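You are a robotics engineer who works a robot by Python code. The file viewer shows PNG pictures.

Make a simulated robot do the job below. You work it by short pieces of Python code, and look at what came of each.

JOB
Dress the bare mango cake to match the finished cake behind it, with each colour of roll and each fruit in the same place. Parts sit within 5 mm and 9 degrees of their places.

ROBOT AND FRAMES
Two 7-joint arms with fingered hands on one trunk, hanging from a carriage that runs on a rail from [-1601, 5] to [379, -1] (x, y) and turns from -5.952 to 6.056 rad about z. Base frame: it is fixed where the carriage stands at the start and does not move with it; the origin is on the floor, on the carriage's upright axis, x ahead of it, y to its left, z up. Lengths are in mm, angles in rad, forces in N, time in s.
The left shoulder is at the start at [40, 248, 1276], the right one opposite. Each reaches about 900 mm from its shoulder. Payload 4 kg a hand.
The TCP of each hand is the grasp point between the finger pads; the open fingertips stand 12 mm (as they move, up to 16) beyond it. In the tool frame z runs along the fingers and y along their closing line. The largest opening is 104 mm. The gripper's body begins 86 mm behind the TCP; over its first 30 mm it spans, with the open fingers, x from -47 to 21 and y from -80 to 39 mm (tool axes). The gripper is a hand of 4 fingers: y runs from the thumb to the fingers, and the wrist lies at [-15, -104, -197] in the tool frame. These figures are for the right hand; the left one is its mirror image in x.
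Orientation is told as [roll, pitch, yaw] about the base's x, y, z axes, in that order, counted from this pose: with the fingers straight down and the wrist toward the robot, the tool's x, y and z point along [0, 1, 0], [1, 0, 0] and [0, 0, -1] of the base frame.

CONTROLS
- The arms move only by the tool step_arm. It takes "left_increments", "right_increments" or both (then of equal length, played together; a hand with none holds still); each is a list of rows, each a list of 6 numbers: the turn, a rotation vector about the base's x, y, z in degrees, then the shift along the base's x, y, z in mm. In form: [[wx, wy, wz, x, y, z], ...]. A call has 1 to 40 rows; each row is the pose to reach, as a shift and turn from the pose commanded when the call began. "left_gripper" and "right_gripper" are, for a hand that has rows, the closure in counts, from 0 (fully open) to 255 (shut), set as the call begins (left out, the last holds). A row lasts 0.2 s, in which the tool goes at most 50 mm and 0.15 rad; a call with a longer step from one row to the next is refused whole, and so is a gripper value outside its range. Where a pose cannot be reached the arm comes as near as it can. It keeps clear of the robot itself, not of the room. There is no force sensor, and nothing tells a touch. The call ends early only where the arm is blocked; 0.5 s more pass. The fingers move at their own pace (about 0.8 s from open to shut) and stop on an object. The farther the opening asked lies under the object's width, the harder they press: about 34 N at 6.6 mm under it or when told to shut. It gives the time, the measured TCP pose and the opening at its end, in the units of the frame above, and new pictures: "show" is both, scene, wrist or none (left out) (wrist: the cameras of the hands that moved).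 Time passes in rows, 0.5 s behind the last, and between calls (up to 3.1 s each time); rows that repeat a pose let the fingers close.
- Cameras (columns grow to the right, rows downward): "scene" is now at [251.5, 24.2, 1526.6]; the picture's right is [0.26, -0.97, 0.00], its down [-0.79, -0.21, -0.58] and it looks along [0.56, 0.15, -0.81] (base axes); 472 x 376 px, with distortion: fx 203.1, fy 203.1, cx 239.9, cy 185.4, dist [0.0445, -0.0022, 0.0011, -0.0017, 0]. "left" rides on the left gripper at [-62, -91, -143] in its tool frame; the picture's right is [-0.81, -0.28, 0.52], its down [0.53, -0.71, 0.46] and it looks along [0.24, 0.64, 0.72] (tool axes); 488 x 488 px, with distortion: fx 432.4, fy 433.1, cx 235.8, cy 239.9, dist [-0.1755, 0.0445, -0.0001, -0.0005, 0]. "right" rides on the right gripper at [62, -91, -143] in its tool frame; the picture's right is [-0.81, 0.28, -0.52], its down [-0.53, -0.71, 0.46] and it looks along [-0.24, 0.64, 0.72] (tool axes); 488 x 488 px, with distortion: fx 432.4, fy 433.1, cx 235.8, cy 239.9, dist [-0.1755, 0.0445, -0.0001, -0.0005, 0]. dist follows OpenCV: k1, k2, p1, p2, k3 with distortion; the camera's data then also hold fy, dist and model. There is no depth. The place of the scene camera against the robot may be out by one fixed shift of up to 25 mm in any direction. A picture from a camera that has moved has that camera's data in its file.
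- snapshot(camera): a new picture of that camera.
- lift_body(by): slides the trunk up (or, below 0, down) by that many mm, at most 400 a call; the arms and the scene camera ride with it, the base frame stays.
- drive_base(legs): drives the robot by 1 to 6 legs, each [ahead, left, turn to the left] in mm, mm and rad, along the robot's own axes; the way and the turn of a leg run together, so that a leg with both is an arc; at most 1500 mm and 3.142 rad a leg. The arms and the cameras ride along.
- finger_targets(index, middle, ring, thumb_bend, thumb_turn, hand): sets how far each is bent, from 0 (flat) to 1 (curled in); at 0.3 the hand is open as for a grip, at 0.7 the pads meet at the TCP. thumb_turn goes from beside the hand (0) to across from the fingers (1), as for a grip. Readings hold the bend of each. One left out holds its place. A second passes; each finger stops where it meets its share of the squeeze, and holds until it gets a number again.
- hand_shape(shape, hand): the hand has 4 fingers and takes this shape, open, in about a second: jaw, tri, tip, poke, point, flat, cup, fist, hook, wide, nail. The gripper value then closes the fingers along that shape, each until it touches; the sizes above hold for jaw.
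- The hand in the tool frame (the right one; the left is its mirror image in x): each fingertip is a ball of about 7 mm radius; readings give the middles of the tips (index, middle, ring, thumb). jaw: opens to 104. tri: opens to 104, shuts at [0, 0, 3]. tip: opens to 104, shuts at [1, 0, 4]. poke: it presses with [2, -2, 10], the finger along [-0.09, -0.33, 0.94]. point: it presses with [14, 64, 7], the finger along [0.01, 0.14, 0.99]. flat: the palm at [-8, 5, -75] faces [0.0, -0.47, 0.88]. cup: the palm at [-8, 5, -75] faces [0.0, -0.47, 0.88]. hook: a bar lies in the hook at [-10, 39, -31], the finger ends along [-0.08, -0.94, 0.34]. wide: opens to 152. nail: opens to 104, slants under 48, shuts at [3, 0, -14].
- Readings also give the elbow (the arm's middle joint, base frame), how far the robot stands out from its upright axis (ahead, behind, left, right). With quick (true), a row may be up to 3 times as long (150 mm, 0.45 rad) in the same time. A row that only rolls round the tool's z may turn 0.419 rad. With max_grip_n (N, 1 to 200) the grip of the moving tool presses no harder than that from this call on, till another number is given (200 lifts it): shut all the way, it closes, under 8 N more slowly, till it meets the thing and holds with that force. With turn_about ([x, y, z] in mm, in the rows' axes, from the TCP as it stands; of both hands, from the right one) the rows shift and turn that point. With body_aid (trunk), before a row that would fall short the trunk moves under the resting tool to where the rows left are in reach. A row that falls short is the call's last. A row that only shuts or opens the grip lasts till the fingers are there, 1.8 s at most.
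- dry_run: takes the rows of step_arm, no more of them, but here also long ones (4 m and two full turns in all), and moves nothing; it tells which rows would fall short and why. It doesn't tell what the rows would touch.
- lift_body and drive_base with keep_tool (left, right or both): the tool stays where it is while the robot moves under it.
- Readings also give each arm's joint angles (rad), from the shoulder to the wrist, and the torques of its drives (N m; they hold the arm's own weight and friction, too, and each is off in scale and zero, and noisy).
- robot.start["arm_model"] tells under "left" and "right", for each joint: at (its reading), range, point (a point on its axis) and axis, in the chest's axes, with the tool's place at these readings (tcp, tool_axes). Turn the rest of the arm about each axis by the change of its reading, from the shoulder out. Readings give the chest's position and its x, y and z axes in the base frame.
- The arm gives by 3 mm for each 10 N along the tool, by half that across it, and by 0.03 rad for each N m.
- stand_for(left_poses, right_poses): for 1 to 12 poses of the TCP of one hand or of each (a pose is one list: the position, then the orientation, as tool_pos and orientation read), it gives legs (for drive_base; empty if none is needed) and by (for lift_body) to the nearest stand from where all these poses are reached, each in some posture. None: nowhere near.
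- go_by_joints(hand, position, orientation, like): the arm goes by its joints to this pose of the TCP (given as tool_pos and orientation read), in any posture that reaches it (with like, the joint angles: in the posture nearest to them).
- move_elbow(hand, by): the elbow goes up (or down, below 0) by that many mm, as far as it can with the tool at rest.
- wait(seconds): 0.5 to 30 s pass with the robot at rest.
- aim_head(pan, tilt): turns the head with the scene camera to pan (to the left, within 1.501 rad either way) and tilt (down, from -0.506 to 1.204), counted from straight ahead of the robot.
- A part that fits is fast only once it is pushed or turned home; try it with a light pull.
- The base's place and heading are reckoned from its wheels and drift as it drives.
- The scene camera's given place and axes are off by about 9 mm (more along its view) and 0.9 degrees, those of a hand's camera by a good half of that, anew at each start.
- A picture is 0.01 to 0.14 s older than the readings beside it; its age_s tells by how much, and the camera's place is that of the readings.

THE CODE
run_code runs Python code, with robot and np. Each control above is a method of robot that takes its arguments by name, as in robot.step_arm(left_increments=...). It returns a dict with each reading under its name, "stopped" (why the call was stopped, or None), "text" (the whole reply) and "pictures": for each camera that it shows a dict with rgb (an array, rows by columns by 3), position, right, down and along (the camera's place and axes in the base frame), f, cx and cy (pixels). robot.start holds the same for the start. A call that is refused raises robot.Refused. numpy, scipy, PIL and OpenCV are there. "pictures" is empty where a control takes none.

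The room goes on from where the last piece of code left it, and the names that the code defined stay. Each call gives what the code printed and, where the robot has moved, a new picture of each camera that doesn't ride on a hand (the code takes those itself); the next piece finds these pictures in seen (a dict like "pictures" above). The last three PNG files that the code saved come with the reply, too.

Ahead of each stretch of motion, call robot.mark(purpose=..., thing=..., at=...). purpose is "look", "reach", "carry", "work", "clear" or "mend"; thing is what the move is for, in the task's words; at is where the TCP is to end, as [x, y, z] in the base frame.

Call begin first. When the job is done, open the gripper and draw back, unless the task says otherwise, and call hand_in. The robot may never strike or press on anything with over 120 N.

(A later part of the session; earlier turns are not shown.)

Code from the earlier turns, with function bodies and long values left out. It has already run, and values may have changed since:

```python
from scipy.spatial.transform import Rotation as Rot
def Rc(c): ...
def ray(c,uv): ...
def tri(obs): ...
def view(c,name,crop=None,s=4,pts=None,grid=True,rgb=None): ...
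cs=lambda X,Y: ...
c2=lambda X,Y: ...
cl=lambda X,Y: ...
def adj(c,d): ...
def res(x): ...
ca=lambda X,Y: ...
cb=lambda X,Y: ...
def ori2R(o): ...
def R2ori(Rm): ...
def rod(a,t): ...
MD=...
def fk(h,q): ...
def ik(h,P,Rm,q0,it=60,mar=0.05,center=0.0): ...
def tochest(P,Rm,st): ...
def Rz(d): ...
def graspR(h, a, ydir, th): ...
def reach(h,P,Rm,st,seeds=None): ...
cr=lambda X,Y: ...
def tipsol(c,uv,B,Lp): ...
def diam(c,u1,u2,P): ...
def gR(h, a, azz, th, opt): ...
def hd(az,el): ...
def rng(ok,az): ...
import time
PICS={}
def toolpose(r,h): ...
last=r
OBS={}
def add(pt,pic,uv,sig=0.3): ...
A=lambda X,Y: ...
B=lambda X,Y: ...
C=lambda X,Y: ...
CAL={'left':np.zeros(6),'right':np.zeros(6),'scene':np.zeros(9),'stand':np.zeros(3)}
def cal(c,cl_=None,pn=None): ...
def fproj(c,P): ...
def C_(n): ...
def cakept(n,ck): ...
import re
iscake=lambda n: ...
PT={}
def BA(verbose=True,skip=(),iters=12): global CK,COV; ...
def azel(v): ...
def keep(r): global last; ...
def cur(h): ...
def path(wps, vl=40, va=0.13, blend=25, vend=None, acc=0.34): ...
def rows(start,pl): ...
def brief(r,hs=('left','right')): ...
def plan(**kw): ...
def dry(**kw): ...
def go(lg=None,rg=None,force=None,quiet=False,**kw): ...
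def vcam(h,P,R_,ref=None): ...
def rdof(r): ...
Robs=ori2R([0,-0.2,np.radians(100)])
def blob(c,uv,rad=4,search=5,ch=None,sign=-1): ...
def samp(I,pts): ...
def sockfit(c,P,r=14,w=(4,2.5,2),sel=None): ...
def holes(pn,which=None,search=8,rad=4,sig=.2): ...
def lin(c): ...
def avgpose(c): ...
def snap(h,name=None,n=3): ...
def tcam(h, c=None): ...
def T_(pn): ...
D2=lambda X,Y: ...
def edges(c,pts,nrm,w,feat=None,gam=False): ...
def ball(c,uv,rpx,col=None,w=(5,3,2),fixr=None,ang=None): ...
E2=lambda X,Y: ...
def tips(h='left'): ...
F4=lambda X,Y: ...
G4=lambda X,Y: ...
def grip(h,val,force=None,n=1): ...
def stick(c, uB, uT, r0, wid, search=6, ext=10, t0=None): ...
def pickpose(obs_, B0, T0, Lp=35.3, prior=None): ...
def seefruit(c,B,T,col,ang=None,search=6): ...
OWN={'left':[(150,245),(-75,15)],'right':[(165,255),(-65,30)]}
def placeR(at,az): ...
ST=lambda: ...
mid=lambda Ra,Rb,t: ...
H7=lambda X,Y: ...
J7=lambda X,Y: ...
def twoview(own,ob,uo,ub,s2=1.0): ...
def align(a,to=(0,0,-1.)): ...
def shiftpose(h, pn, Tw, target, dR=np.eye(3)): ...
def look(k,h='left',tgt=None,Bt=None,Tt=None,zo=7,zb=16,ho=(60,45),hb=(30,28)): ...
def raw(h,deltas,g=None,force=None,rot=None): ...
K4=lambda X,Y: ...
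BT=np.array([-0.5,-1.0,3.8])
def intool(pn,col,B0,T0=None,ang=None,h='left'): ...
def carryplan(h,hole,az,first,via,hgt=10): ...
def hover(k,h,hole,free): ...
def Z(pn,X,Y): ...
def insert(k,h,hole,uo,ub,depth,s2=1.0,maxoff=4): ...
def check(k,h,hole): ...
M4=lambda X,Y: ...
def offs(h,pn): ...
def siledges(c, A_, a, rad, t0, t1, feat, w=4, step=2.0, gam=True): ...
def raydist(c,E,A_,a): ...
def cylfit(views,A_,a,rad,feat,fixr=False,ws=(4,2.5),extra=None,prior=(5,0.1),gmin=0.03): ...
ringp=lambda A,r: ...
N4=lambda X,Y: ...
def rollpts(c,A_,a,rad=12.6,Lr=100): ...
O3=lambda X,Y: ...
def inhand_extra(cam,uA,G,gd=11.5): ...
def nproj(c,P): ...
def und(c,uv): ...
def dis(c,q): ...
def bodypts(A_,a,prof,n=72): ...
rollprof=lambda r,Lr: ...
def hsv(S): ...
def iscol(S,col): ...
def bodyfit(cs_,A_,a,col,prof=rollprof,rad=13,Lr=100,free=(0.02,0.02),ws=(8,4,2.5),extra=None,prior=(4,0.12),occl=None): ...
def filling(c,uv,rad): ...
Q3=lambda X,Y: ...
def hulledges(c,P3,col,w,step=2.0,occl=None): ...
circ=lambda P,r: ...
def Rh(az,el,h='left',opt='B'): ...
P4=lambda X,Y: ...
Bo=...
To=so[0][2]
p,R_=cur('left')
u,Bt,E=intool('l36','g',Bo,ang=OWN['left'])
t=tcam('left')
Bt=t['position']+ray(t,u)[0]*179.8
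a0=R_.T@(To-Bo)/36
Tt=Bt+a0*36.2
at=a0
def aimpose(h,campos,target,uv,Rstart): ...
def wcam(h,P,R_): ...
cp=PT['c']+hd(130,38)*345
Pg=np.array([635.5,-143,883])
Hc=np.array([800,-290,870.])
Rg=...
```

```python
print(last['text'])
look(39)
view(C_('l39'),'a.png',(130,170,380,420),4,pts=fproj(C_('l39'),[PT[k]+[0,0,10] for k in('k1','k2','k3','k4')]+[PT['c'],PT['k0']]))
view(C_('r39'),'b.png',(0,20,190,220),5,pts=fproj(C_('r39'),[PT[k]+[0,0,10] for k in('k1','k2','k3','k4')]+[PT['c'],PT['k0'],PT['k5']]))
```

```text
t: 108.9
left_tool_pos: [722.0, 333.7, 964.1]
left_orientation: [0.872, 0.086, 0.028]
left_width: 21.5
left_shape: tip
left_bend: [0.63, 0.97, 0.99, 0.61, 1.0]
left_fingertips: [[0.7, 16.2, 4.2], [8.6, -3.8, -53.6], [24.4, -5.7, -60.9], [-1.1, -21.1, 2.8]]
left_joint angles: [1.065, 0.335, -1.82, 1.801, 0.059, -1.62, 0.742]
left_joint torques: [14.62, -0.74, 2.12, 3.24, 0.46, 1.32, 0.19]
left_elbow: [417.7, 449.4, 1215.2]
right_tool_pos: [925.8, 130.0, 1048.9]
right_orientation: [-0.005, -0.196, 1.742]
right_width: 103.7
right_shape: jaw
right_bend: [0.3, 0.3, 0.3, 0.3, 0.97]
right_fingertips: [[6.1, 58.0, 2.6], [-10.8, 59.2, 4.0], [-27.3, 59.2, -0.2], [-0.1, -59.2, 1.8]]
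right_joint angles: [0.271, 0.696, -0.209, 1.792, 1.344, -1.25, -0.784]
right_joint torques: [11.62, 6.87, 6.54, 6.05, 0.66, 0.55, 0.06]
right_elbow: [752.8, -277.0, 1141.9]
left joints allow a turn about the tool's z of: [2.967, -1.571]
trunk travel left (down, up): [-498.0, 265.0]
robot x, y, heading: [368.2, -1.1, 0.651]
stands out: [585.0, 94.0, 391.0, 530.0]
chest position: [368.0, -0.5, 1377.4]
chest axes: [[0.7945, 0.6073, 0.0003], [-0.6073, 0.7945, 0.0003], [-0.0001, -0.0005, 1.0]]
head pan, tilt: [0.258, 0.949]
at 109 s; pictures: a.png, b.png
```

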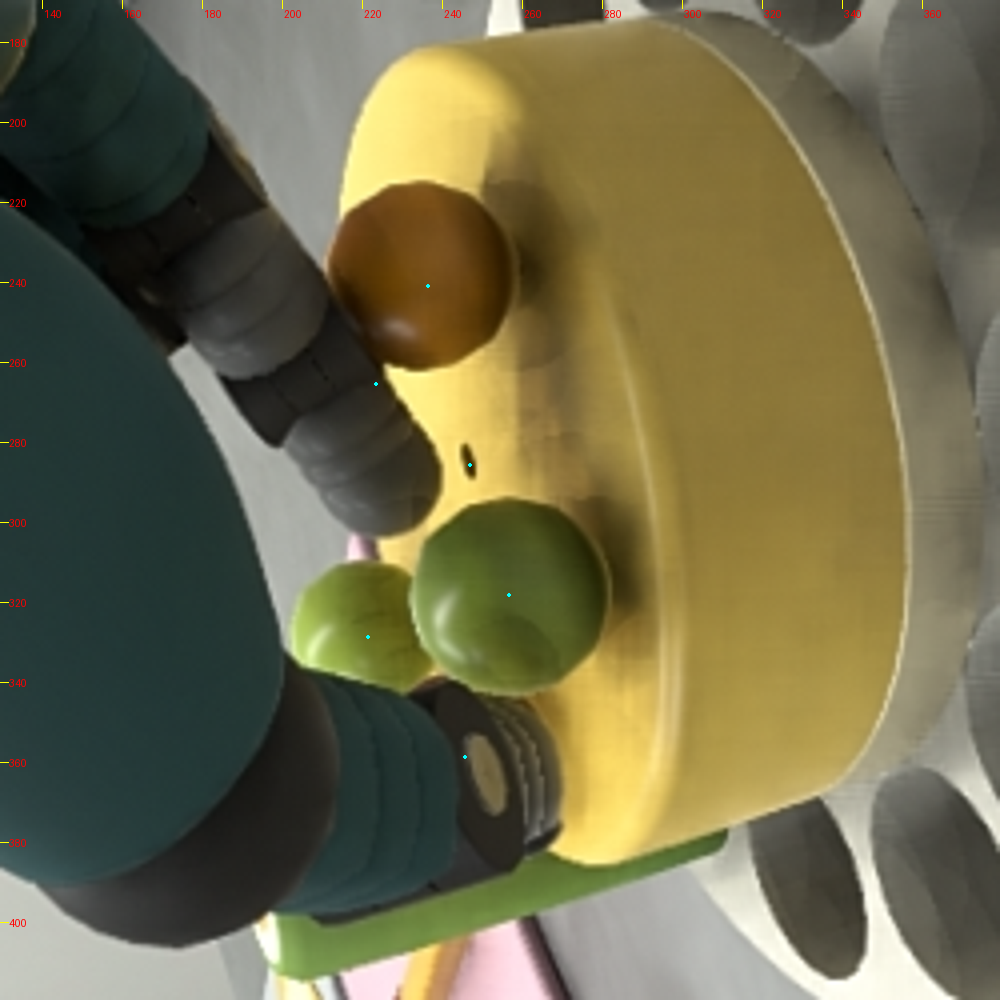

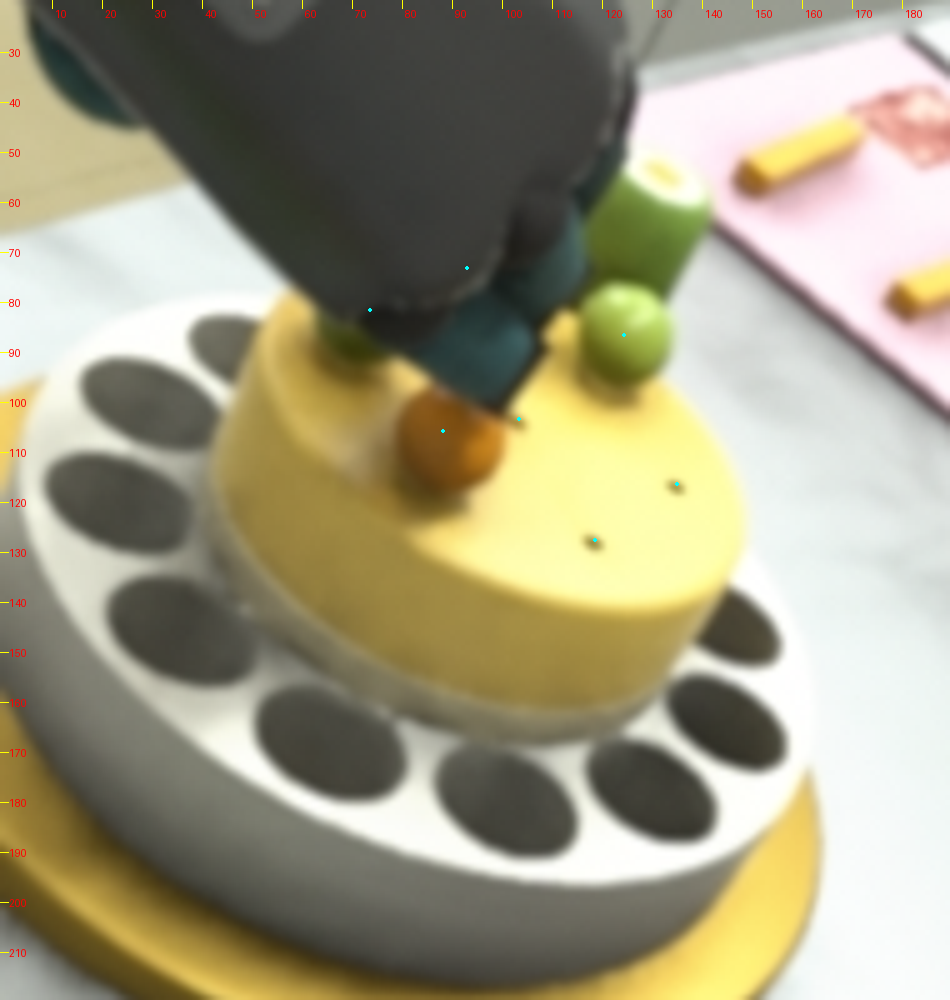

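```python
def simpath(h,q,pl,st,W=None,k=0.0,qn=None):
    m=MD[h]; q=np.array(q,float); out=[]; lo=m['rg'][:,0]; hi=m['rg'][:,1]; W=np.ones(7) if W is None else np.array(W)
    p0,R0_,_,_=fk(h,q); prev=(p0,R0_)
    for P,Rm in pl:
        Pc,Rcc=tochest(P,Rm,st)
        for sub in (0.25,0.5,0.75,1,1,1):
            Pt=prev[0]+(Pc-prev[0])*sub; Rt=Rot.from_rotvec(Rot.from_matrix(Rcc@prev[1].T).as_rotvec()*sub).as_matrix()@prev[1]
            p,Rr,pts,axs=fk(h,q); e=np.r_[(Pt-p)/300,Rot.from_matrix(Rt@Rr.T).as_rotvec()]; J=np.r_[np.cross(axs,p-pts).T/300,axs.T]; w=W.copy()
            for _ in range(3):
                Jw=J*w; Ji=w[:,None]*(Jw.T@np.linalg.inv(Jw@Jw.T+1e-4*np.eye(6))); dq=Ji@e
                if k: dq+=(np.eye(7)-Ji@J)@(k*(w>0)*(qn-q))
                bad=((q+dq<lo)&(dq<0))|((q+dq>hi)&(dq>0))
                if not (bad&(w>0)).any(): break
                w[bad]=0
            q=np.clip(q+dq,lo,hi)
        prev=(Pc,Rcc); p,Rr,pts,axs=fk(h,q)
        out.append((q.copy(),rod(np.array([0,0,1.]),st[1])@pts[3]+[st[0],0,st[2]],np.linalg.norm(Pc-p)+300*Rot.from_matrix(Rcc@Rr.T).magnitude()))
    return out
seq=[('l2','l3'),('l3','l4'),('l6','l7'),('l10','l11'),('l13','l14'),('l15','l16'),('l19','l20'),('l21','l22'),('l23','l24'),('l27','l28'),('l30','l31'),('l33','l34'),('l34','l35'),('l36','l37'),('r1','r2')]
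for a,b in seq:
    h=PICS[a]['hand']; ra,rb=PICS[a]['rd'],PICS[b]['rd']; q0=ra[h+'_joint angles']
    if a=='r1': q0=[0.368,0.463,-0.394,2.203,0.3,-1.744,0.581]
    pl=path([toolpose(ra,h),toolpose(rb,h)]); o=simpath(h,q0,pl,(368.6,0.652,1376))
    print(a,b,'pred',o[-1][1].round(),'real',np.round(rb[h+'_elbow']),'dq',o[-1][0]-rb[h+'_joint angles'],'res %.1f'%o[-1][2])
```

```text
l2 l3 pred [ 308.  243. 1056.] real [ 315.  271. 1061.] dq [-0.08 -0.07  0.07 -0.   -0.06  0.04 -0.08] res 0.0
l3 l4 pred [ 335.  257. 1064.] real [ 334.  257. 1063.] dq [ 0. -0. -0. -0. -0. -0.  0.] res 0.0
l6 l7 pred [ 333.  510. 1250.] real [ 324.  506. 1234.] dq [ 0.07 -0.01 -0.08 -0.    0.01  0.02  0.06] res 0.0
l10 l11 pred [ 207.  216. 1053.] real [ 207.  214. 1053.] dq [ 0.   -0.   -0.   -0.    0.   -0.    0.01] res 0.0
l13 l14 pred [ 271.  488. 1189.] real [ 264.  480. 1175.] dq [ 0.06  0.   -0.06  0.   -0.   -0.01  0.05] res 0.0
l15 l16 pred [ 254.  426. 1122.] real [ 254.  422. 1122.] dq [ 0.01  0.   -0.01  0.   -0.01  0.    0.02] res 0.0
l19 l20 pred [ 196.  270. 1058.] real [ 199.  270. 1056.] dq [ 0.    0.   -0.   -0.   -0.   -0.    0.01] res 0.0
l21 l22 pred [ 321.  452. 1157.] real [ 317.  449. 1150.] dq [ 0.03  0.   -0.03  0.    0.01 -0.    0.03] res 0.0
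l23 l24 pred [ 373.  476. 1214.] real [ 363.  476. 1203.] dq [ 0.05 -0.02 -0.05 -0.01 -0.07  0.03  0.11] res 0.0
l27 l28 pred [ 318.  532. 1304.] real [ 312.  526. 1288.] dq [ 0.09 -0.   -0.14  0.01  0.11  0.05 -0.05] res 0.0
l30 l31 pred [ 340.  395. 1116.] real [ 292.  308. 1064.] dq [ 0.37  0.14 -0.5  -0.38  2.03  1.09 -1.52] res 172.0
l33 l34 pred [ 469.  243. 1136.] real [ 486.  258. 1155.] dq [-0.11 -0.02  0.15 -0.01 -0.17  0.01 -0.1 ] res 0.0
l34 l35 pred [ 379.  385. 1125.] real [ 386.  393. 1135.] dq [-0.04 -0.01  0.06 -0.    0.   -0.03 -0.06] res 0.0
l36 l37 pred [ 413.  453. 1215.] real [ 422.  455. 1227.] dq [-0.04  0.    0.04 -0.01 -0.03 -0.   -0.04] res 0.0
r1 r2 pred [ 751. -274. 1139.] real [ 752. -276. 1140.] dq [-0.   -0.01  0.01 -0.   -0.   -0.01 -0.01] res 0.0
at 109 s; pictures: none, as the robot has not moved
```

```python
def swivel_scan(h,P,Rm,st,n=24):
    # all postures (by elbow angle) that reach the pose
    Pc,Rcc=tochest(P,Rm,st); res=[]; rs=np.random.RandomState(0); m=MD[h]
    for i in range(n):
        q0=m['rg'][:,0]+rs.rand(7)*(m['rg'][:,1]-m['rg'][:,0]); q0[3]=1.6; q0[2]*=0.6; q0[1]*=0.5; q0[0]=q0[0]*0.6
        q,e,pts=ik(h,Pc,Rcc,q0,it=40,mar=0.1)
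        if e<2e-3: res.append((q,rod(np.array([0,0,1.]),st[1])@pts[3]+[st[0],0,st[2]]))
    return res
aR=np.array([-0.71,0,0.70])
def rollcycle(st,q,order):
    out=[]; Rg=gR('right',[1,0,0],None,46,'A'); prev=fk('right',q); Z=rod(np.array([0,0,1.]),st[1]); prev=(Z@prev[0]+[st[0],0,st[2]],Z@prev[1])
    for (x,y),j,az in order:
        Pg=np.array([x+8,y,885.]); Rp=placeR(aR,az); Pp=PT['s%d'%j]+[0,0,90]
        wp=[prev,((prev[0]+Pg)/2*[1,1,0]+[0,0,1030],mid(prev[1],Rg,.5)),(Pg+[-20,0,40],Rg),(Pg,Rg)]; o1=simpath('right',q,path(wp,vl=50,va=.2,blend=0,acc=1),st); q=o1[-1][0]
        wp=[(Pg,Rg),(Pg+[-10,0,70],Rg),((Pp+Pg)/2*[1,1,0]+[0,0,1075],mid(Rg,Rp,.6)),(Pp+[0,0,85],Rp),(Pp,Rp)]; o2=simpath('right',q,path(wp,vl=50,va=.2,blend=0,acc=1),st); q=o2[-1][0]; prev=(Pp,Rp)
        o=o1+o2; out.append((j,az,int(min(e[1][1] for e in o)),int(min(e[1][2] for e in o)),int(max(e[2] for e in o1)),int(max(e[2] for e in o2)),o1[-1][1].round(),o1[-1][0]))
    return out
FRONT={'G2':(739.4,66.6),'G3':(739.4,10.9),'G4':(739,-45.1),'P5':(739,-101),'P6':(738.8,-156.4),'P1':(864.4,122.3),'P2':(864.8,66.7),'Y3':(864.8,10.6),'Y4':(864.3,-44.8),'Y5':(864.2,-100.7),'Y6':(864,-156.3)}
order=[(FRONT[n],j,az) for n,j,az in [('Y3',2,170),('Y4',4,70),('P1',1,140),('P2',5,80),('P5',0,110),('G2',6,107),('G3',7,137),('Y5',11,85),('G4',10,70),('P6',8,160),('Y6',9,160)]]
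t0=time.time()
for st in [(368.6,0.652,1376),(300,0.652,1376),(280,0.8,1400)]:
    print(st); q=np.array(last['right_joint angles'])
    for o in rollcycle(st,q,order): print('  ',o)
print(time.time()-t0)
```

```text
(368.6, 0.652, 1376)
   (2, 170, -389, 1076, 0, 0, array([ 545., -372., 1118.]), array([-0.56,  0.51, -0.11,  2.07,  0.1 , -0.48, -0.69]))
   (4, 70, -420, 1071, 0, 0, array([ 534., -407., 1150.]), array([-0.72,  0.57,  0.02,  2.1 ,  0.23, -0.38, -0.76]))
   (1, 140, -326, 1052, 0, 0, array([ 734., -317., 1148.]), array([ 0.17,  0.84, -0.97,  1.93, -0.33, -0.77,  0.26]))
   (5, 80, -372, 1051, 0, 0, array([ 723., -362., 1174.]), array([ 0.01,  0.97, -0.87,  2.01, -0.39, -0.7 ,  0.33]))
   (0, 110, -431, 1050, 8, 38, array([ 732., -429., 1287.]), array([-0.26,  1.38, -1.19,  2.25, -1.09, -0.95,  1.04]))
   (6, 107, -202, 1208, 0, 0, array([ 859., -156., 1270.]), array([ 1.27,  0.61, -2.56,  2.17, -0.39, -1.44,  1.26]))
   (7, 137, -270, 1232, 0, 14, array([ 850., -238., 1264.]), array([ 1.17,  0.85, -2.54,  2.23, -0.6 , -1.39,  1.18]))
   (11, 85, -449, 1248, 0, 0, array([ 790., -391., 1334.]), array([ 1.32,  1.42, -2.56,  2.09, -0.97, -0.8 ,  1.31]))
   (10, 70, -352, 1240, 0, 21, array([ 828., -311., 1273.]), array([ 1.07,  1.08, -2.53,  2.25, -0.81, -1.29,  1.16]))
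   (8, 160, -466, 1260, 22, 66, array([ 771., -407., 1321.]), array([ 0.95,  1.44, -2.55,  2.22, -1.2 , -1.11,  1.29]))
   (9, 160, -473, 1203, 65, 0, array([ 752., -428., 1348.]), array([ 1.29,  1.58, -2.56,  2.06, -1.2 , -0.7 ,  1.43]))
(300, 0.652, 1376)
   (2, 170, -376, 1098, 0, 0, array([ 529., -361., 1114.]), array([-0.4 ,  0.59, -0.1 ,  1.93,  0.31, -0.48, -0.79]))
   (4, 70, -411, 1060, 0, 0, array([ 520., -399., 1144.]), array([-0.55,  0.67,  0.01,  1.95,  0.45, -0.38, -0.86]))
   (1, 140, -320, 1055, 0, 0, array([ 678., -308., 1153.]), array([ 0.23,  0.84, -0.89,  1.8 , -0.17, -0.64,  0.14]))
   (5, 80, -365, 1055, 0, 0, array([ 667., -352., 1176.]), array([ 0.08,  0.97, -0.79,  1.87, -0.21, -0.56,  0.2 ]))
   (0, 110, -437, 1050, 0, 0, array([ 658., -437., 1301.]), array([-0.58,  1.4 , -0.68,  2.18, -1.02, -0.74,  1.06]))
   (6, 107, -365, 1061, 0, 0, array([ 666., -358., 1180.]), array([ 0.1 ,  1.  , -1.11,  2.1 , -0.53, -0.86,  0.49]))
   (7, 137, -401, 1072, 0, 0, array([ 667., -392., 1220.]), array([-0.  ,  1.16, -1.08,  2.16, -0.65, -0.81,  0.65]))
   (11, 85, -421, 1086, 0, 0, array([ 686., -419., 1312.]), array([-0.09,  1.45, -0.94,  1.95, -0.96, -0.48,  1.22]))
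   (10, 70, -417, 1081, 0, 0, array([ 681., -408., 1269.]), array([ 0.05,  1.33, -1.25,  2.18, -0.82, -0.82,  0.91]))
   (8, 160, -427, 1089, 0, 112, array([ 683., -428., 1342.]), array([-0.12,  1.56, -1.28,  2.15, -1.2 , -0.85,  1.35]))
   (9, 160, -424, 1345, 57, 124, array([ 689., -423., 1346.]), array([-0.01,  1.56, -1.12,  1.92, -1.24, -0.54,  1.56]))
(280, 0.8, 1400)
   (2, 170, -361, 1130, 0, 0, array([ 525., -345., 1146.]), array([-0.54,  0.54,  0.08,  1.88,  0.36, -0.38, -0.84]))
   (4, 70, -395, 1093, 0, 0, array([ 522., -382., 1180.]), array([-0.7 ,  0.62,  0.16,  1.89,  0.51, -0.27, -0.89]))
   (1, 140, -310, 1074, 0, 0, array([ 671., -296., 1179.]), array([-0.02,  0.88, -0.64,  1.78, -0.27, -0.57,  0.22]))
   (5, 80, -353, 1074, 0, 0, array([ 659., -337., 1202.]), array([-0.23,  0.97, -0.49,  1.84, -0.34, -0.49,  0.3 ]))
   (0, 110, -426, 1075, 0, 150, array([ 663., -407., 1324.]), array([-1.  ,  1.3 , -0.32,  2.1 , -1.16, -0.76,  1.22]))
   (6, 107, -127, 1481, 150, 163, array([ 794.,  -82., 1485.]), array([-1.14,  2.56, -0.03,  2.3 , -0.36, -1.03,  1.77]))
   (7, 137, -368, 1074, 113, 0, array([ 418., -354., 1160.]), array([-0.79,  0.3 ,  0.03,  2.1 , -0.01, -0.35, -0.72]))
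   (11, 85, -409, 1074, 0, 0, array([ 505., -403., 1203.]), array([-0.83,  0.61,  0.28,  1.87,  1.  , -0.2 , -1.37]))
   (10, 70, -436, 1075, 0, 0, array([ 478., -416., 1220.]), array([-0.95,  0.6 ,  0.02,  2.11, -0.57, -0.29,  0.1 ]))
   (8, 160, -432, 1079, 0, 0, array([ 339., -371., 1219.]), array([-1.06,  0.12,  0.45,  2.05,  1.57, -0.38, -2.29]))
   (9, 160, -380, 1086, 0, 0, array([ 432., -361., 1163.]), array([-0.77,  0.3 ,  0.55,  1.83,  1.43, -0.52, -2.05]))
8.98378586769104
at 109 s; pictures: none, as the robot has not moved
```

```python
def chestT(st): return rod(np.array([0,0,1.]),st[1]),np.array([st[0],0,st[2]])
def vdry(st,left=None,right=None):
    Zs,cs_=chestT(st); Zc=np.array(last['chest axes']).T; cc=np.array(last['chest position']); M=Zc@Zs.T; a={}
    for h,w in(('left',left),('right',right)):
        if w is not None: a[h+'_increments']=[[float(v) for v in x] for x in rows(cur(h),[(cc+M@(np.array(P)-cs_),M@R_) for P,R_ in w])]
    n=max(len(v) for v in a.values())
    for k in a: a[k]+=[a[k][-1]]*(n-len(a[k]))
    try: return robot.dry_run(**a)['text'].split('\nleft fing')[0].split('\nright fing')[0][:230]
    except robot.Refused as e: return 'REFUSED '+str(e)[:150]
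aB=np.array([-0.73,0.1,0.68]); aA=np.array([0.71,0,0.70])
tests={'o2':([648,-78,883],Rh(15,-55,'left','A')),'r2':([635,-143,883],Rh(13,-60,'left','A')),'H':([800,-288,873],Rh(-115,-40)),'cand':([674,-177,925],placeR(aB,-30)),
 'P6':([748,-156,885],Rh(0,-46,'left','A')),'Y6':([873,-156,885],Rh(0,-46,'left','A')),'G2':([748,67,885],Rh(0,-46,'left','A')),
 'k0':(PT['k0']+[0,0,20],placeR(aB,100)),'k5':(PT['k5']+[0,0,20],placeR(aB,50)),'sA200':(PT['s9']+[0,0,80],placeR(aA,200)),'sA20':(PT['s6']+[0,0,80],placeR(aA,20))}
Rmid=Rh(-30,-50,'left','A')
for st in[(300,0,1330),(340,0,1330),(340,-0.2,1330),(300,-0.2,1300),(370,0,1376),(340,0.15,1330)]:
    print(st)
    for n,(P,R_) in tests.items():
        t=vdry(st,left=[([740,330,1040],placeR(aB,50)),([740,200,1030],Rmid),(np.array(P)+[0,0,80],R_),(P,R_)],right=[([900,-100,1150],Robs)])
        if 'every row' not in t: print('   ',n,t)
```

```text
with body_aid the robot looks for a place from which the 
(340, -0.2, 1330)
    o2 left hand would fall short: row 1, 2, 3 (row 1: joint 4 at its end (1 is at the shoulder); short by 147.0 mm and 0.017 rad; another posture of the arm reaches the last pose; with body_aid the robot looks for a place from which the
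    r2 left hand would fall short: row 1, 2, 3 (row 1: joint 4 at its end (1 is at the shoulder); short by 147.0 mm and 0.017 rad; another posture of the arm reaches the last pose; with body_aid the robot looks for a place from which the
    H left hand would fall short: row 1, 2, 3 (row 1: joint 4 at its end (1 is at the shoulder); short by 147.0 mm and 0.017 rad; another posture of the arm reaches the last pose; with body_aid the robot looks for a place from which the
    cand left hand would fall short: row 1, 2, 3 (row 1: joint 4 at its end (1 is at the shoulder); short by 147.0 mm and 0.017 rad; another posture of the arm reaches the last pose; with body_aid the robot looks for a place from which the
    P6 left hand would fall short: row 1, 2, 3 (row 1: joint 4 at its end (1 is at the shoulder); short by 147.0 mm and 0.017 rad; another posture of the arm reaches the last pose; with body_aid the robot looks for a place from which the
    Y6 left hand would fall short: row 1, 2, 3 (row 1: joint 4 at its end (1 is at the shoulder); short by 147.0 mm and 0.017 rad; another posture of the arm reaches the last pose; with body_aid the robot looks for a place from which the
    G2 left hand would fall short: row 1, 2, 3 (row 1: joint 4 at its end (1 is at the shoulder); short by 147.0 mm and 0.017 rad; another posture of the arm reaches the last pose; with body_aid the robot looks for a place from which the
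    k0 left hand would fall short: row 1, 2, 3 (row 1: joint 4 at its end (1 is at the shoulder); short by 147.0 mm and 0.017 rad; another posture of the arm reaches the last pose; with body_aid the robot looks for a place from which the
    k5 left hand would fall short: row 1, 2, 3, 4 (row 1: joint 4 at its end (1 is at the shoulder); short by 147.0 mm and 0.017 rad; another posture of the arm reaches the last pose; with body_aid the robot looks for a place from which 
    sA200 left hand would fall short: row 1, 2, 3 (row 1: joint 4 at its end (1 is at the shoulder); short by 147.0 mm and 0.017 rad; another posture of the arm reaches the last pose; with body_aid the robot looks for a place from which the
    sA20 left hand would fall short: row 1, 2, 3, 4 (row 1: joint 4 at its end (1 is at the shoulder); short by 147.0 mm and 0.017 rad; another posture of the arm reaches the last pose; with body_aid the robot looks for a place from which 
(300, -0.2, 1300)
    o2 left hand would fall short: row 1, 2, 3 (row 1: joint 4 at its end (1 is at the shoulder); short by 137.0 mm and 0.017 rad; another posture of the arm reaches the last pose; with body_aid the robot looks for a place from which the
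    r2 left hand would fall short: row 1, 2, 3 (row 1: joint 4 at its end (1 is at the shoulder); short by 137.0 mm and 0.017 rad; another posture of the arm reaches the last pose; with body_aid the robot looks for a place from which the
    H left hand would fall short: row 1, 2, 3 (row 1: joint 4 at its end (1 is at the shoulder); short by 137.0 mm and 0.017 rad; another posture of the arm reaches the last pose; with body_aid the robot looks for a place from which the
    cand left hand would fall short: row 1, 2, 3 (row 1: joint 4 at its end (1 is at the shoulder); short by 137.0 mm and 0.017 rad; another posture of the arm reaches the last pose; with body_aid the robot looks for a place from which the
    P6 left hand would fall short: row 1, 2, 3 (row 1: joint 4 at its end (1 is at the shoulder); short by 137.0 mm and 0.017 rad; another posture of the arm reaches the last pose; with body_aid the robot looks for a place from which the
    Y6 left hand would fall short: row 1, 2, 3 (row 1: joint 4 at its end (1 is at the shoulder); short by 137.0 mm and 0.017 rad; another posture of the arm reaches the last pose; with body_aid the robot looks for a place from which the
    G2 left hand would fall short: row 1, 2, 3 (row 1: joint 4 at its end (1 is at the shoulder); short by 137.0 mm and 0.017 rad; another posture of the arm reaches the last pose; with body_aid the robot looks for a place from which the
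    k0 left hand would fall short: row 1, 2, 3 (row 1: joint 4 at its end (1 is at the shoulder); short by 137.0 mm and 0.017 rad; another posture of the arm reaches the last pose; with body_aid the robot looks for a place from which the
    k5 left hand would fall short: row 1, 2, 3 (row 1: joint 4 at its end (1 is at the shoulder); short by 137.0 mm and 0.017 rad; another posture of the arm reaches the last pose; with body_aid the robot looks for a place from which the
    sA200 left hand would fall short: row 1, 2, 3 (row 1: joint 4 at its end (1 is at the shoulder); short by 137.0 mm and 0.017 rad; another posture of the arm reaches the last pose; with body_aid the robot looks for a place from which the
    sA20 left hand would fall short: row 1, 2, 3, 4 (row 1: joint 4 at its end (1 is at the shoulder); short by 137.0 mm and 0.017 rad; another posture of the arm reaches the last pose; with body_aid the robot looks for a place from which 
(370, 0, 1376)
    o2 left hand would fall short: row 1, 2 (row 1: joint 4 at its end (1 is at the shoulder); short by 38.0 mm and 0.017 rad; another posture of the arm reaches the last pose; with body_aid the robot looks for a place from which the row
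    r2 left hand would fall short: row 1, 2 (row 1: joint 4 at its end (1 is at the shoulder); short by 38.0 mm and 0.017 rad; another posture of the arm reaches the last pose; with body_aid the robot looks for a place from which the row
    H left hand would fall short: row 1, 2 (row 1: joint 4 at its end (1 is at the shoulder); short by 38.0 mm and 0.017 rad; another posture of the arm reaches the last pose; with body_aid the robot looks for a place from which the row
    cand left hand would fall short: row 1, 2 (row 1: joint 4 at its end (1 is at the shoulder); short by 38.0 mm and 0.017 rad; another posture of the arm reaches the last pose; with body_aid the robot looks for a place from which the row
    P6 left hand would fall short: row 1, 2 (row 1: joint 4 at its end (1 is at the shoulder); short by 38.0 mm and 0.017 rad; another posture of the arm reaches the last pose; with body_aid the robot looks for a place from which the row
    Y6 left hand would fall short: row 1, 2 (row 1: joint 4 at its end (1 is at the shoulder); short by 38.0 mm and 0.017 rad; another posture of the arm reaches the last pose; with body_aid the robot looks for a place from which the row
    G2 left hand would fall short: row 1, 2 (row 1: joint 4 at its end (1 is at the shoulder); short by 38.0 mm and 0.017 rad; another posture of the arm reaches the last pose; with body_aid the robot looks for a place from which the row
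    k0 left hand would fall short: row 1, 2 (row 1: joint 4 at its end (1 is at the shoulder); short by 38.0 mm and 0.017 rad; another posture of the arm reaches the last pose; with body_aid the robot looks for a place from which the row
    k5 left hand would fall short: row 1, 2 (row 1: joint 4 at its end (1 is at the shoulder); short by 38.0 mm and 0.017 rad; another posture of the arm reaches the last pose; with body_aid the robot looks for a place from which the row
    sA200 left hand would fall short: row 1, 2 (row 1: joint 4 at its end (1 is at the shoulder); short by 38.0 mm and 0.017 rad; another posture of the arm reaches the last pose; with body_aid the robot looks for a place from which the row
    sA20 left hand would fall short: row 1, 2, 3 (row 1: joint 4 at its end (1 is at the shoulder); short by 38.0 mm and 0.017 rad; another posture of the arm reaches the last pose; with body_aid the robot looks for a place from which the 
(340, 0.15, 1330)
at 109 s; pictures: scene
```

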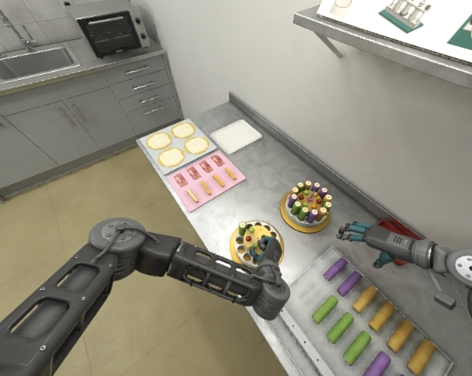

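```python
for st in[(340,0.15,1330),(320,0.15,1330),(345,0.25,1330),(345,0.1,1340)]:
    print(st)
    Z=rod(np.array([0,0,1.]),st[1]); p0,R0_=cur('left')
    q=np.array(last['left_joint angles']); start=(np.array([720,330,1020.]),R0_)
    for f in np.linspace(0,1,12)[1:]:
        s_=np.array([368.6,0.652,1376])*(1-f)+np.array(st)*f; q=simpath('left',q,[start],s_)[-1][0]
    for n,(P,R_) in tests.items():
        wp=[start,(np.array([740,200,1030.]),Rmid),(np.array(P)+[0,0,80],R_),(np.array(P,float),R_)] if n[0] not in 'ks' else [start,(np.array(P)+[0,0,60],R_),(P,R_)]
        o=simpath('left',q,path(wp,vl=50,va=.2,blend=0,acc=1),st)
        t=vdry(st,left=[(np.array([760,330,1020.]),placeR(aB,70))]+wp[1:],right=[([900,-100,1150],Robs)])
        print('  ',n,'res',int(max(e[2] for e in o)),'elbow',o[-1][1].round(),o[-1][0],'' if 'every row' in t else t[26:110])
```

```text
(340, 0.15, 1330)
   o2 res 0 elbow [ 539.  348. 1088.] [ 0.73  0.29 -1.8   2.   -0.13 -1.13  0.34] 
   r2 res 0 elbow [ 561.  290. 1091.] [ 0.77  0.11 -1.81  1.87  0.   -1.13  0.37] 
   H res 0 elbow [ 609.  158. 1167.] [ 1.03 -0.33 -2.    0.75  2.7  -0.12 -0.3 ] 
   cand res 0 elbow [ 616.  316. 1165.] [ 1.07  0.16 -1.86  1.82  0.52 -0.52 -0.57] 
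   P6 res 0 elbow [ 566.  292. 1097.] [ 0.78  0.11 -1.68  1.64 -0.01 -0.78  0.01] 
   Y6 res 42 elbow [ 659.  177. 1305.] [ 1.57 -0.33 -2.55  1.3   2.84  0.45 -1.59] 
   G2 res 0 elbow [ 478.  477. 1138.] [ 0.72  0.77 -1.55  2.02  0.11 -0.51 -0.21] 
   k0 res 0 elbow [ 508.  510. 1221.] [ 1.08  0.88 -1.64  2.01  0.25 -1.71  0.86] 
   k5 res 0 elbow [ 423.  560. 1265.] [ 1.14  1.21 -1.8   2.23 -0.01 -0.91  0.44] 
   sA200 res 0 elbow [ 537.  481. 1205.] [ 1.03  0.74 -1.27  1.12  2.2  -1.6  -0.85] 
   sA20 res 140 elbow [ 249.  279. 1019.] [-0.36  0.18 -0.57  2.37 -1.09 -2.    2.38] 
(320, 0.15, 1330)
   o2 res 0 elbow [ 516.  348. 1086.] [ 0.72  0.3  -1.74  1.97 -0.1  -1.09  0.29] 
   r2 res 0 elbow [ 545.  290. 1095.] [ 0.78  0.11 -1.78  1.83  0.04 -1.09  0.34] 
   H res 0 elbow [ 579.  138. 1165.] [ 1.   -0.39 -1.96  0.59  2.74 -0.22 -0.39] 
   cand res 15 elbow [ 631.  291. 1234.] [ 1.32  0.06 -2.06  1.77  0.35 -0.37 -0.14] 
   P6 res 63 elbow [ 640.  182. 1309.] [ 1.58 -0.31 -2.53  1.59  2.84  0.71 -1.64] 
   Y6 res 30 elbow [ 636.  167. 1299.] [ 1.55 -0.36 -2.56  1.19  2.83  0.38 -1.55] 
   G2 res 24 elbow [ 364.  412. 1050.] [ 0.16  0.56 -0.88  1.97  0.52 -0.66 -1.07] 
   k0 res 0 elbow [ 498.  503. 1219.] [ 1.09  0.84 -1.62  1.94  0.26 -1.68  0.84] 
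   k5 res 0 elbow [ 415.  556. 1261.] [ 1.15  1.17 -1.78  2.17  0.03 -0.89  0.41] 
   sA200 res 0 elbow [ 534.  464. 1202.] [ 1.04  0.67 -1.24  1.    2.16 -1.65 -0.87] 
   sA20 res 383 elbow [ 371.  324. 1016.] [ 0.11  0.26 -0.68  2.27 -1.54 -2.    1.94] 
(345, 0.25, 1330)
   o2 res 0 elbow [ 536.  346. 1103.] [ 0.82  0.21 -1.89  1.97 -0.08 -1.1   0.38] 
   r2 res 131 elbow [ 643.  214. 1286.] [ 1.51 -0.31 -2.52  1.86  2.84  0.9  -1.51] 
   H res 13 elbow [ 567.  154. 1138.] [ 0.85 -0.4  -1.7   0.66  1.92 -0.27  0.08] : row 4 (row 4: the arm would meet the robot's body; short by 16.0 mm and 0.0 rad; t
   cand res 0 elbow [ 639.  182. 1364.] [ 1.77 -0.4  -2.42  1.78  2.61  0.43 -1.82] 
   P6 res 63 elbow [ 642.  195. 1297.] [ 1.54 -0.36 -2.49  1.59  2.85  0.71 -1.73] 
   Y6 res 36 elbow [ 638.  192. 1275.] [ 1.46 -0.37 -2.44  1.18  2.82  0.34 -1.73] 
   G2 res 0 elbow [ 595.  423. 1284.] [ 1.49  0.38 -2.4   1.97  2.68  0.59 -2.15] 
   k0 res 0 elbow [ 493.  502. 1212.] [ 1.1   0.76 -1.64  1.94  0.24 -1.69  0.81] 
   k5 res 0 elbow [ 410.  555. 1255.] [ 1.17  1.09 -1.81  2.17  0.04 -0.89  0.38] 
   sA200 res 0 elbow [ 532.  460. 1195.] [ 1.05  0.57 -1.23  0.99  2.12 -1.67 -0.86] 
   sA20 res 219 elbow [ 222.  219. 1021.] [-0.4   0.04 -0.63  2.31 -1.27 -2.    2.35] 
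(345, 0.1, 1340)
   o2 res 6 elbow [ 559.  345. 1100.] [ 0.74  0.32 -1.82  2.   -0.18 -1.15  0.41] 
   r2 res 5 elbow [ 577.  287. 1099.] [ 0.76  0.13 -1.82  1.87 -0.03 -1.14  0.43] 
   H res 6 elbow [ 625.  165. 1172.] [ 1.03 -0.27 -1.99  0.81  2.68 -0.06 -0.29] 
   cand res 4 elbow [ 664.  143. 1386.] [ 1.81 -0.38 -2.52  1.84  2.64  0.58 -1.73] 
   P6 res 105 elbow [ 677.  211. 1275.] [ 1.44 -0.16 -2.44  1.66  2.85  0.81 -1.88] 
   Y6 res 35 elbow [ 673.  167. 1307.] [ 1.55 -0.31 -2.56  1.28  2.83  0.47 -1.57] 
   G2 res 7 elbow [ 588.  460. 1237.] [ 1.24  0.68 -2.18  2.04 -0.38 -0.59  0.65] 
   k0 res 0 elbow [ 521.  513. 1233.] [ 1.06  0.94 -1.66  2.04  0.23 -1.71  0.91] 
   k5 res 0 elbow [ 436.  562. 1279.] [ 1.12  1.27 -1.83  2.25 -0.08 -0.92  0.5 ] 
   sA200 res 0 elbow [ 543.  493. 1222.] [ 1.02  0.84 -1.32  1.19  2.25 -1.54 -0.87] 
   sA20 res 68 elbow [ 267.  330. 1038.] [-0.36  0.31 -0.42  2.33 -0.88 -1.77  2.38]
at 109 s; pictures: scene
```

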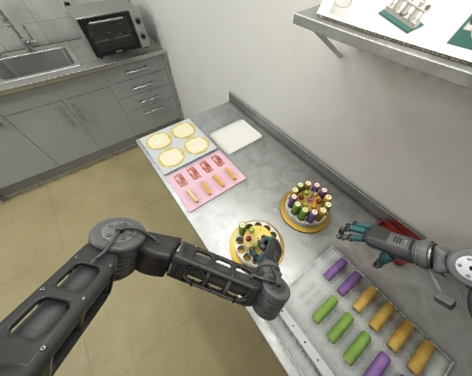

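```python
tests['H2']=([800,-288,873],Rh(-115,-55)); tests['H3']=([800,-288,873],Rh(-125,-30))
for st in[(368.6,0.12,1376),(368.6,0.12,1340),(368.6,0.2,1340),(368.6,0.0,1350)]:
    q=np.array(last['right_joint angles'])
    for f in np.linspace(0,1,12)[1:]:
        s_=np.array([368.6,0.652,1376])*(1-f)+np.array(st)*f; o=simpath('right',q,[cur('right')],s_)[-1]; q=o[0]
    print(st,'right elbow',o[1].round(),q)
    for n,(P,R_) in tests.items():
        wp=[(np.array([740,200,1030.]),Rmid),(np.array(P)+[0,0,80],R_),(np.array(P,float),R_)] if n[0] not in 'ks' else [(np.array(P)+[0,0,60],R_),(P,R_)]
        t=vdry(st,left=[(np.array([800,330,1020.]),placeR(aB,70))]+wp,right=[([900,-100,1150],Robs)])
        if 'every row' not in t: print('  ',n,t[26:130])
```

```text
(368.6, 0.12, 1376) right elbow [ 689. -221. 1169.] [ 0.81  0.09 -0.67  1.18  1.25 -1.35 -1.04]
   H3 : row 4 (row 4: the arm would meet the robot's body; short by 38.0 mm and 0.0 rad; the last pose is in r
(368.6, 0.12, 1340) right elbow [ 697. -223. 1142.] [ 0.84  0.1  -0.66  1.23  1.26 -1.39 -0.97]
(368.6, 0.2, 1340) right elbow [ 707. -231. 1131.] [ 0.79  0.2  -0.62  1.34  1.26 -1.39 -0.92]
   H3 : row 4 (row 4: the arm would meet the robot's body; short by 30.0 mm and 0.0 rad; the last pose is in r
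(368.6, 0.0, 1350) right elbow [ 678. -207. 1171.] [ 0.91 -0.06 -0.72  1.03  1.26 -1.37 -1.08]
   sA20 : row 2 (row 2: joint 4, 6 at its end (1 is at the shoulder); short by 26.0 mm and 0.559 rad; another po
at 109 s; pictures: scene
```

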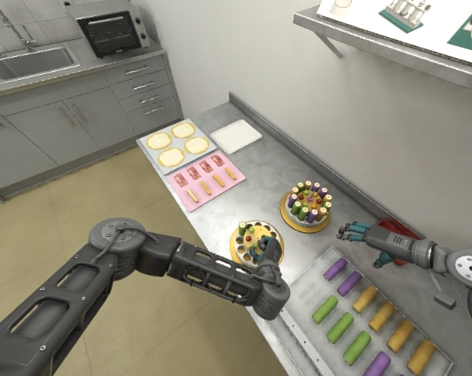

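```python
p,R_=cur('left')
go(left=[(p+[0,0,38],R_),(np.array([690,280,1030.]),Rz(-15)@R_)],vl=30,acc=0.25,blend=10)
look(40); holes('r40',which=['c','k0','k5'],search=3)
c=C_('r40')
for j in(7,8,9,10,11,0):
    u,r_,k,E=sockfit(c,PT['s%d'%j],14.6)
    if k>50: add('s%d'%j,'r40',u,.3)
BA(1)
view(c,'b.png',(30,30,190,170),6,pts=fproj(c,[PT[k]+[0,0,10] for k in('k1','k2','k3','k4')]+[PT['c'],PT['k0'],PT['k5']]))
robot.mark(purpose='reach',thing='second orange fruit',at=[648,-78,883])
keep(robot.drive_base(legs=[[0,0,-0.53]],keep_tool='right')); brief(last); print(last['robot x, y, heading'],last['stands out'],last['chest position'],last['chest axes'])
look(41); view(C_('r41'),'c.png',(0,30,190,230),4.5,pts=fproj(C_('r41'),[PT[k] for k in('c','k0','k5','s7','s8','s9','s10','s11','s0')]))
view(C_('l41'),'a.png',None,2,pts=fproj(C_('l41'),[PT[k] for k in PT if re.fullmatch(r'(ge|pe|h)\d',k)]))
```

```text
left [ 688.4  280.6 1026. ] [0.877, 0.101, -0.24] w 22.9 elbow [408.8, 472.4, 1242.1] q [1.147, 0.415, -1.848, 2.135, 0.054, -1.648, 0.611]
t 111.2 chest z 1377.8 stopped None
 err left [-1.6  0.6 -4. ] [ 0.48  0.77 -0.38] None
 note: ["left joints allow a turn about the tool's z of: [3.316, -1.92]"]
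left [ 0.8   2.54  2.61  0.23 -0.11 -0.14] sd [0.26 0.23 0.36 0.05 0.05 0.05]
right [ 1.09  2.57 -4.47  0.04 -0.06  0.41] sd [0.6  0.59 0.54 0.07 0.08 0.06]
cake [748.78 354.26  32.41 942.36  33.94 904.46  65.96] sd [0.25 0.2  0.07 0.29 0.05 0.31 0.1 ] chi2 246 dof 645 stand [ 0.37 -1.07 -0.04]
r40 n 9 rms 0.23 pn [-0.02  0.09  0.3   0.04  0.03 -0.02] []
left [ 788.7   80.8 1027. ] [0.876, 0.1, -0.766] w 22.9 elbow [639.3, 386.8, 1241.3] q [1.145, 0.415, -1.848, 2.133, 0.054, -1.649, 0.611]
right [ 925.8  129.6 1049.6] [0.0, -0.2, 1.746] w 103.7 elbow [691.1, -220.7, 1169.6] q [0.805, 0.089, -0.67, 1.18, 1.257, -1.346, -1.038]
t 115.9 chest z 1377.8 stopped None
[365.4, 0.3, 0.119] [644.0, 94.0, 419.0, 336.0] [368.1, -0.8, 1377.8] [[0.9925, 0.1221, 0.0001], [-0.1221, 0.9925, 0.0001], [-0.0001, -0.0001, 1.0]]
at 116 s; pictures: scene, b.png, c.png, a.png
```

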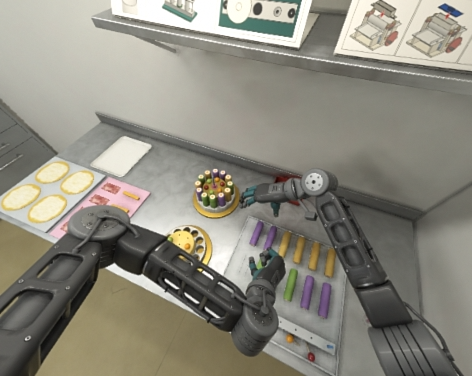

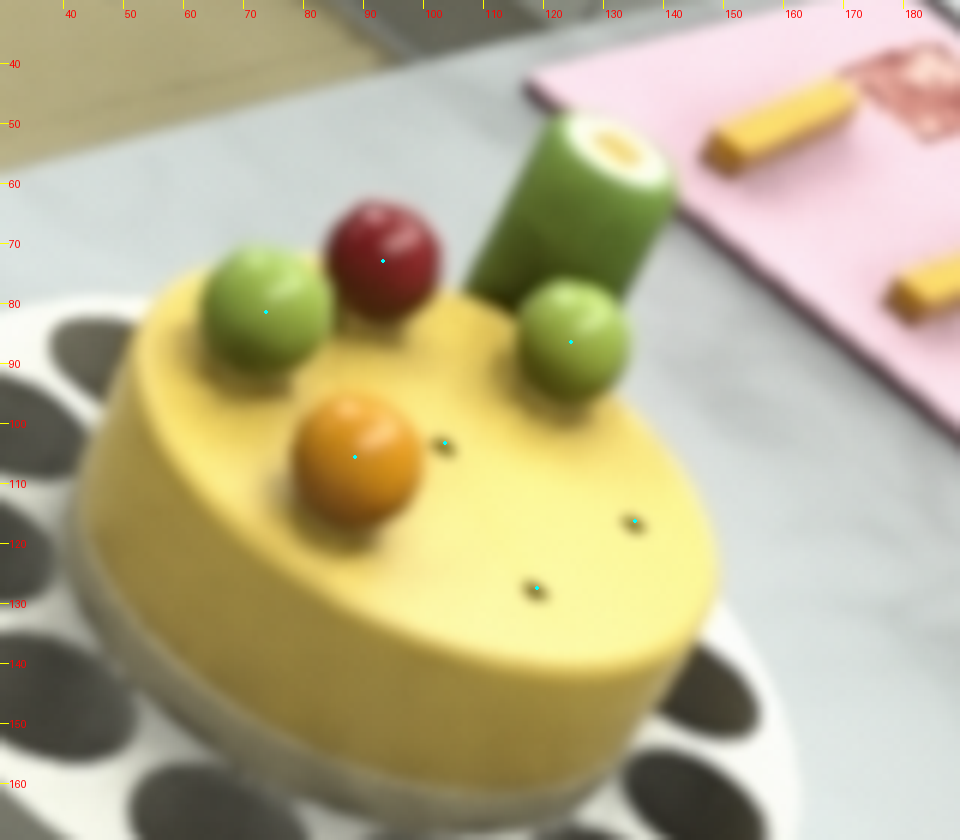

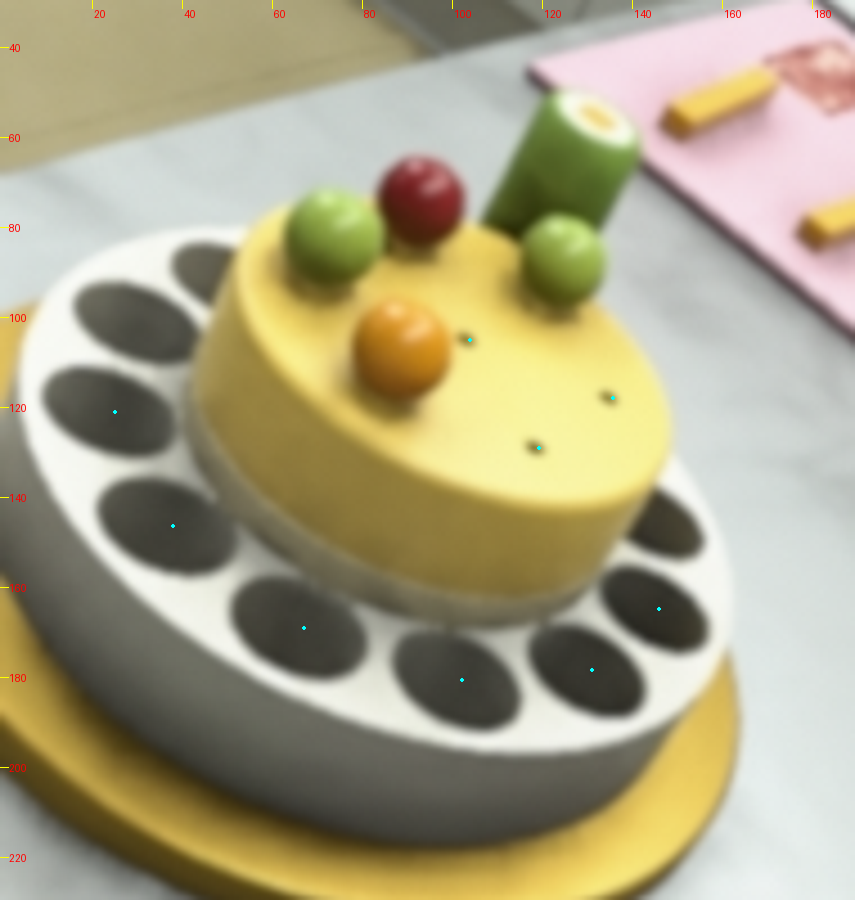

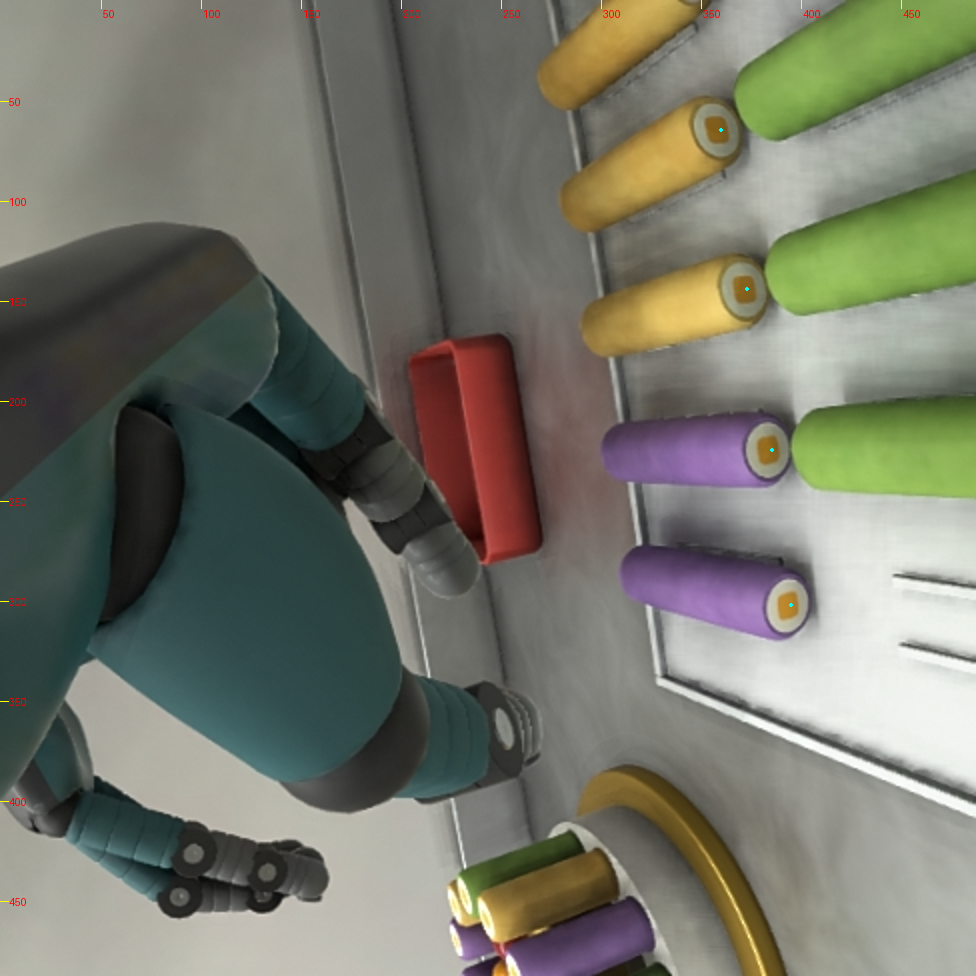

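```python
new=('l41','r41')
for n,c in PICS.items():
    if n in new: continue
    if c.get('stand',1)==0:
        s=CAL['stand']; Z_=rod(np.array([0,0,1.]),s[2]); M=Z_@Rc(c).T; c['position']=Z_@c['position']+[s[0],s[1],0]; c['right'],c['down'],c['along']=M.T
    c['stand']=0
CAL['stand']=np.zeros(3)
for n in OBS:
    for pn in('s0','s1'):
        if pn in OBS[n] and len(OBS[n])>3: OBS[n].pop(pn)
c=C_('l41')
for i,u in enumerate([(788,606),(768,450),(744,289),(717,130)]): add('pe%d'%(i+1),'l41',filling(c,c2(*u),10),.35)
holes('r41',which=['c','k0','k5'],search=3); c=C_('r41')
for j in(7,8,9,10,11,0):
    u,r_,k,E=sockfit(c,PT['s%d'%j],14.6)
    if k>50: add('s%d'%j,'r41',u,.3)
BA(1)
ST=lambda:(368.1,0.1224,last['chest position'][2])
Rg=Rh(15,-56,'left','A'); Pg=PT['o2']-Rg@BT; Pa=Pg-Rg[:,2]*75+[0,0,25]
print(fproj(wcam('left',Pa,Rg),[PT[n] for n in('o2','r2','cb','ct','h5','h6','h7','ge4','ge5')]).round().tolist())
wp=[(Pa,Rg)]; r=dry(left=wp); o=simpath('left',last['left_joint angles'],path([cur('left')]+wp),ST()); print(o[-1])
```

```text
left [ 0.78  2.54  2.35  0.23 -0.1  -0.17] sd [0.26 0.23 0.34 0.05 0.05 0.05]
right [ 1.43  2.77 -4.73  0.07 -0.07  0.39] sd [0.58 0.58 0.52 0.07 0.08 0.06]
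cake [748.21 353.92  32.58 942.37  33.98 904.45  66.03] sd [0.7  0.62 0.13 0.28 0.04 0.3  0.1 ] chi2 201 dof 531 stand [ 0.37 -2.37  0.15]
l41 n 4 rms 0.20 pn [-0.09 -0.11 -0.47 -0.02  0.04 -0.  ] []
r40 n 9 rms 0.22 pn [-0.04  0.09  0.28  0.04  0.04 -0.02] []
r41 n 9 rms 0.26 pn [ 0.09  0.12  0.1   0.03 -0.   -0.01] []
[[343.0, 361.0], [332.0, 250.0], [262.0, 232.0], [217.0, 227.0], [307.0, 441.0], [291.0, 363.0], [275.0, 293.0], [270.0, 442.0], [256.0, 365.0]]
10 rows: every row is in reach
left fingertips at the last pose, as now bent (base frame): [[614.0, -110.0, 964.0], [586.0, -93.0, 1012.0], [594.0, -88.0, 1029.0], [602.0, -71.0, 965.0]]
(array([ 0.96,  0.15, -2.03,  2.16, -0.08, -1.4 ,  0.64]), array([ 630.86,  303.45, 1179.57]), np.float64(2.3968661441334815e-10))
at 116 s; pictures: scene
```

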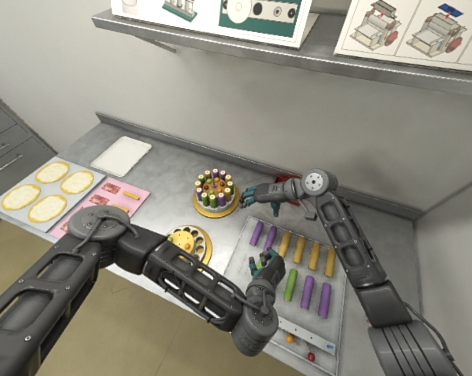

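```python
go(left=wp,lg=186)
snap('left','l42'); c=C_('l42')
view(c,'a.png',(190,190,430,450),4,pts=fproj(c,[PT[n] for n in('o2','r2','cb','ct','h5','h6','h7','ge4','ge5','ge6','tc4')]))
view(c,'b.png',None,2)
```

```text
left [606.8 -91.6 966.7] [0.596, 0.003, -1.315] w 23.7 elbow [620.5, 307.4, 1166.2] q [0.897, 0.176, -2.002, 2.162, -0.11, -1.396, 0.585]
t 118.4 chest z 1377.8 stopped None
 err left [-0.27 -0.29 -2.2 ] [ 0.2  -0.1  -0.34] None
 note: ["left joints allow a turn about the tool's z of: [1.92, -1.92]"]
at 118 s; pictures: scene, a.png, b.png
```

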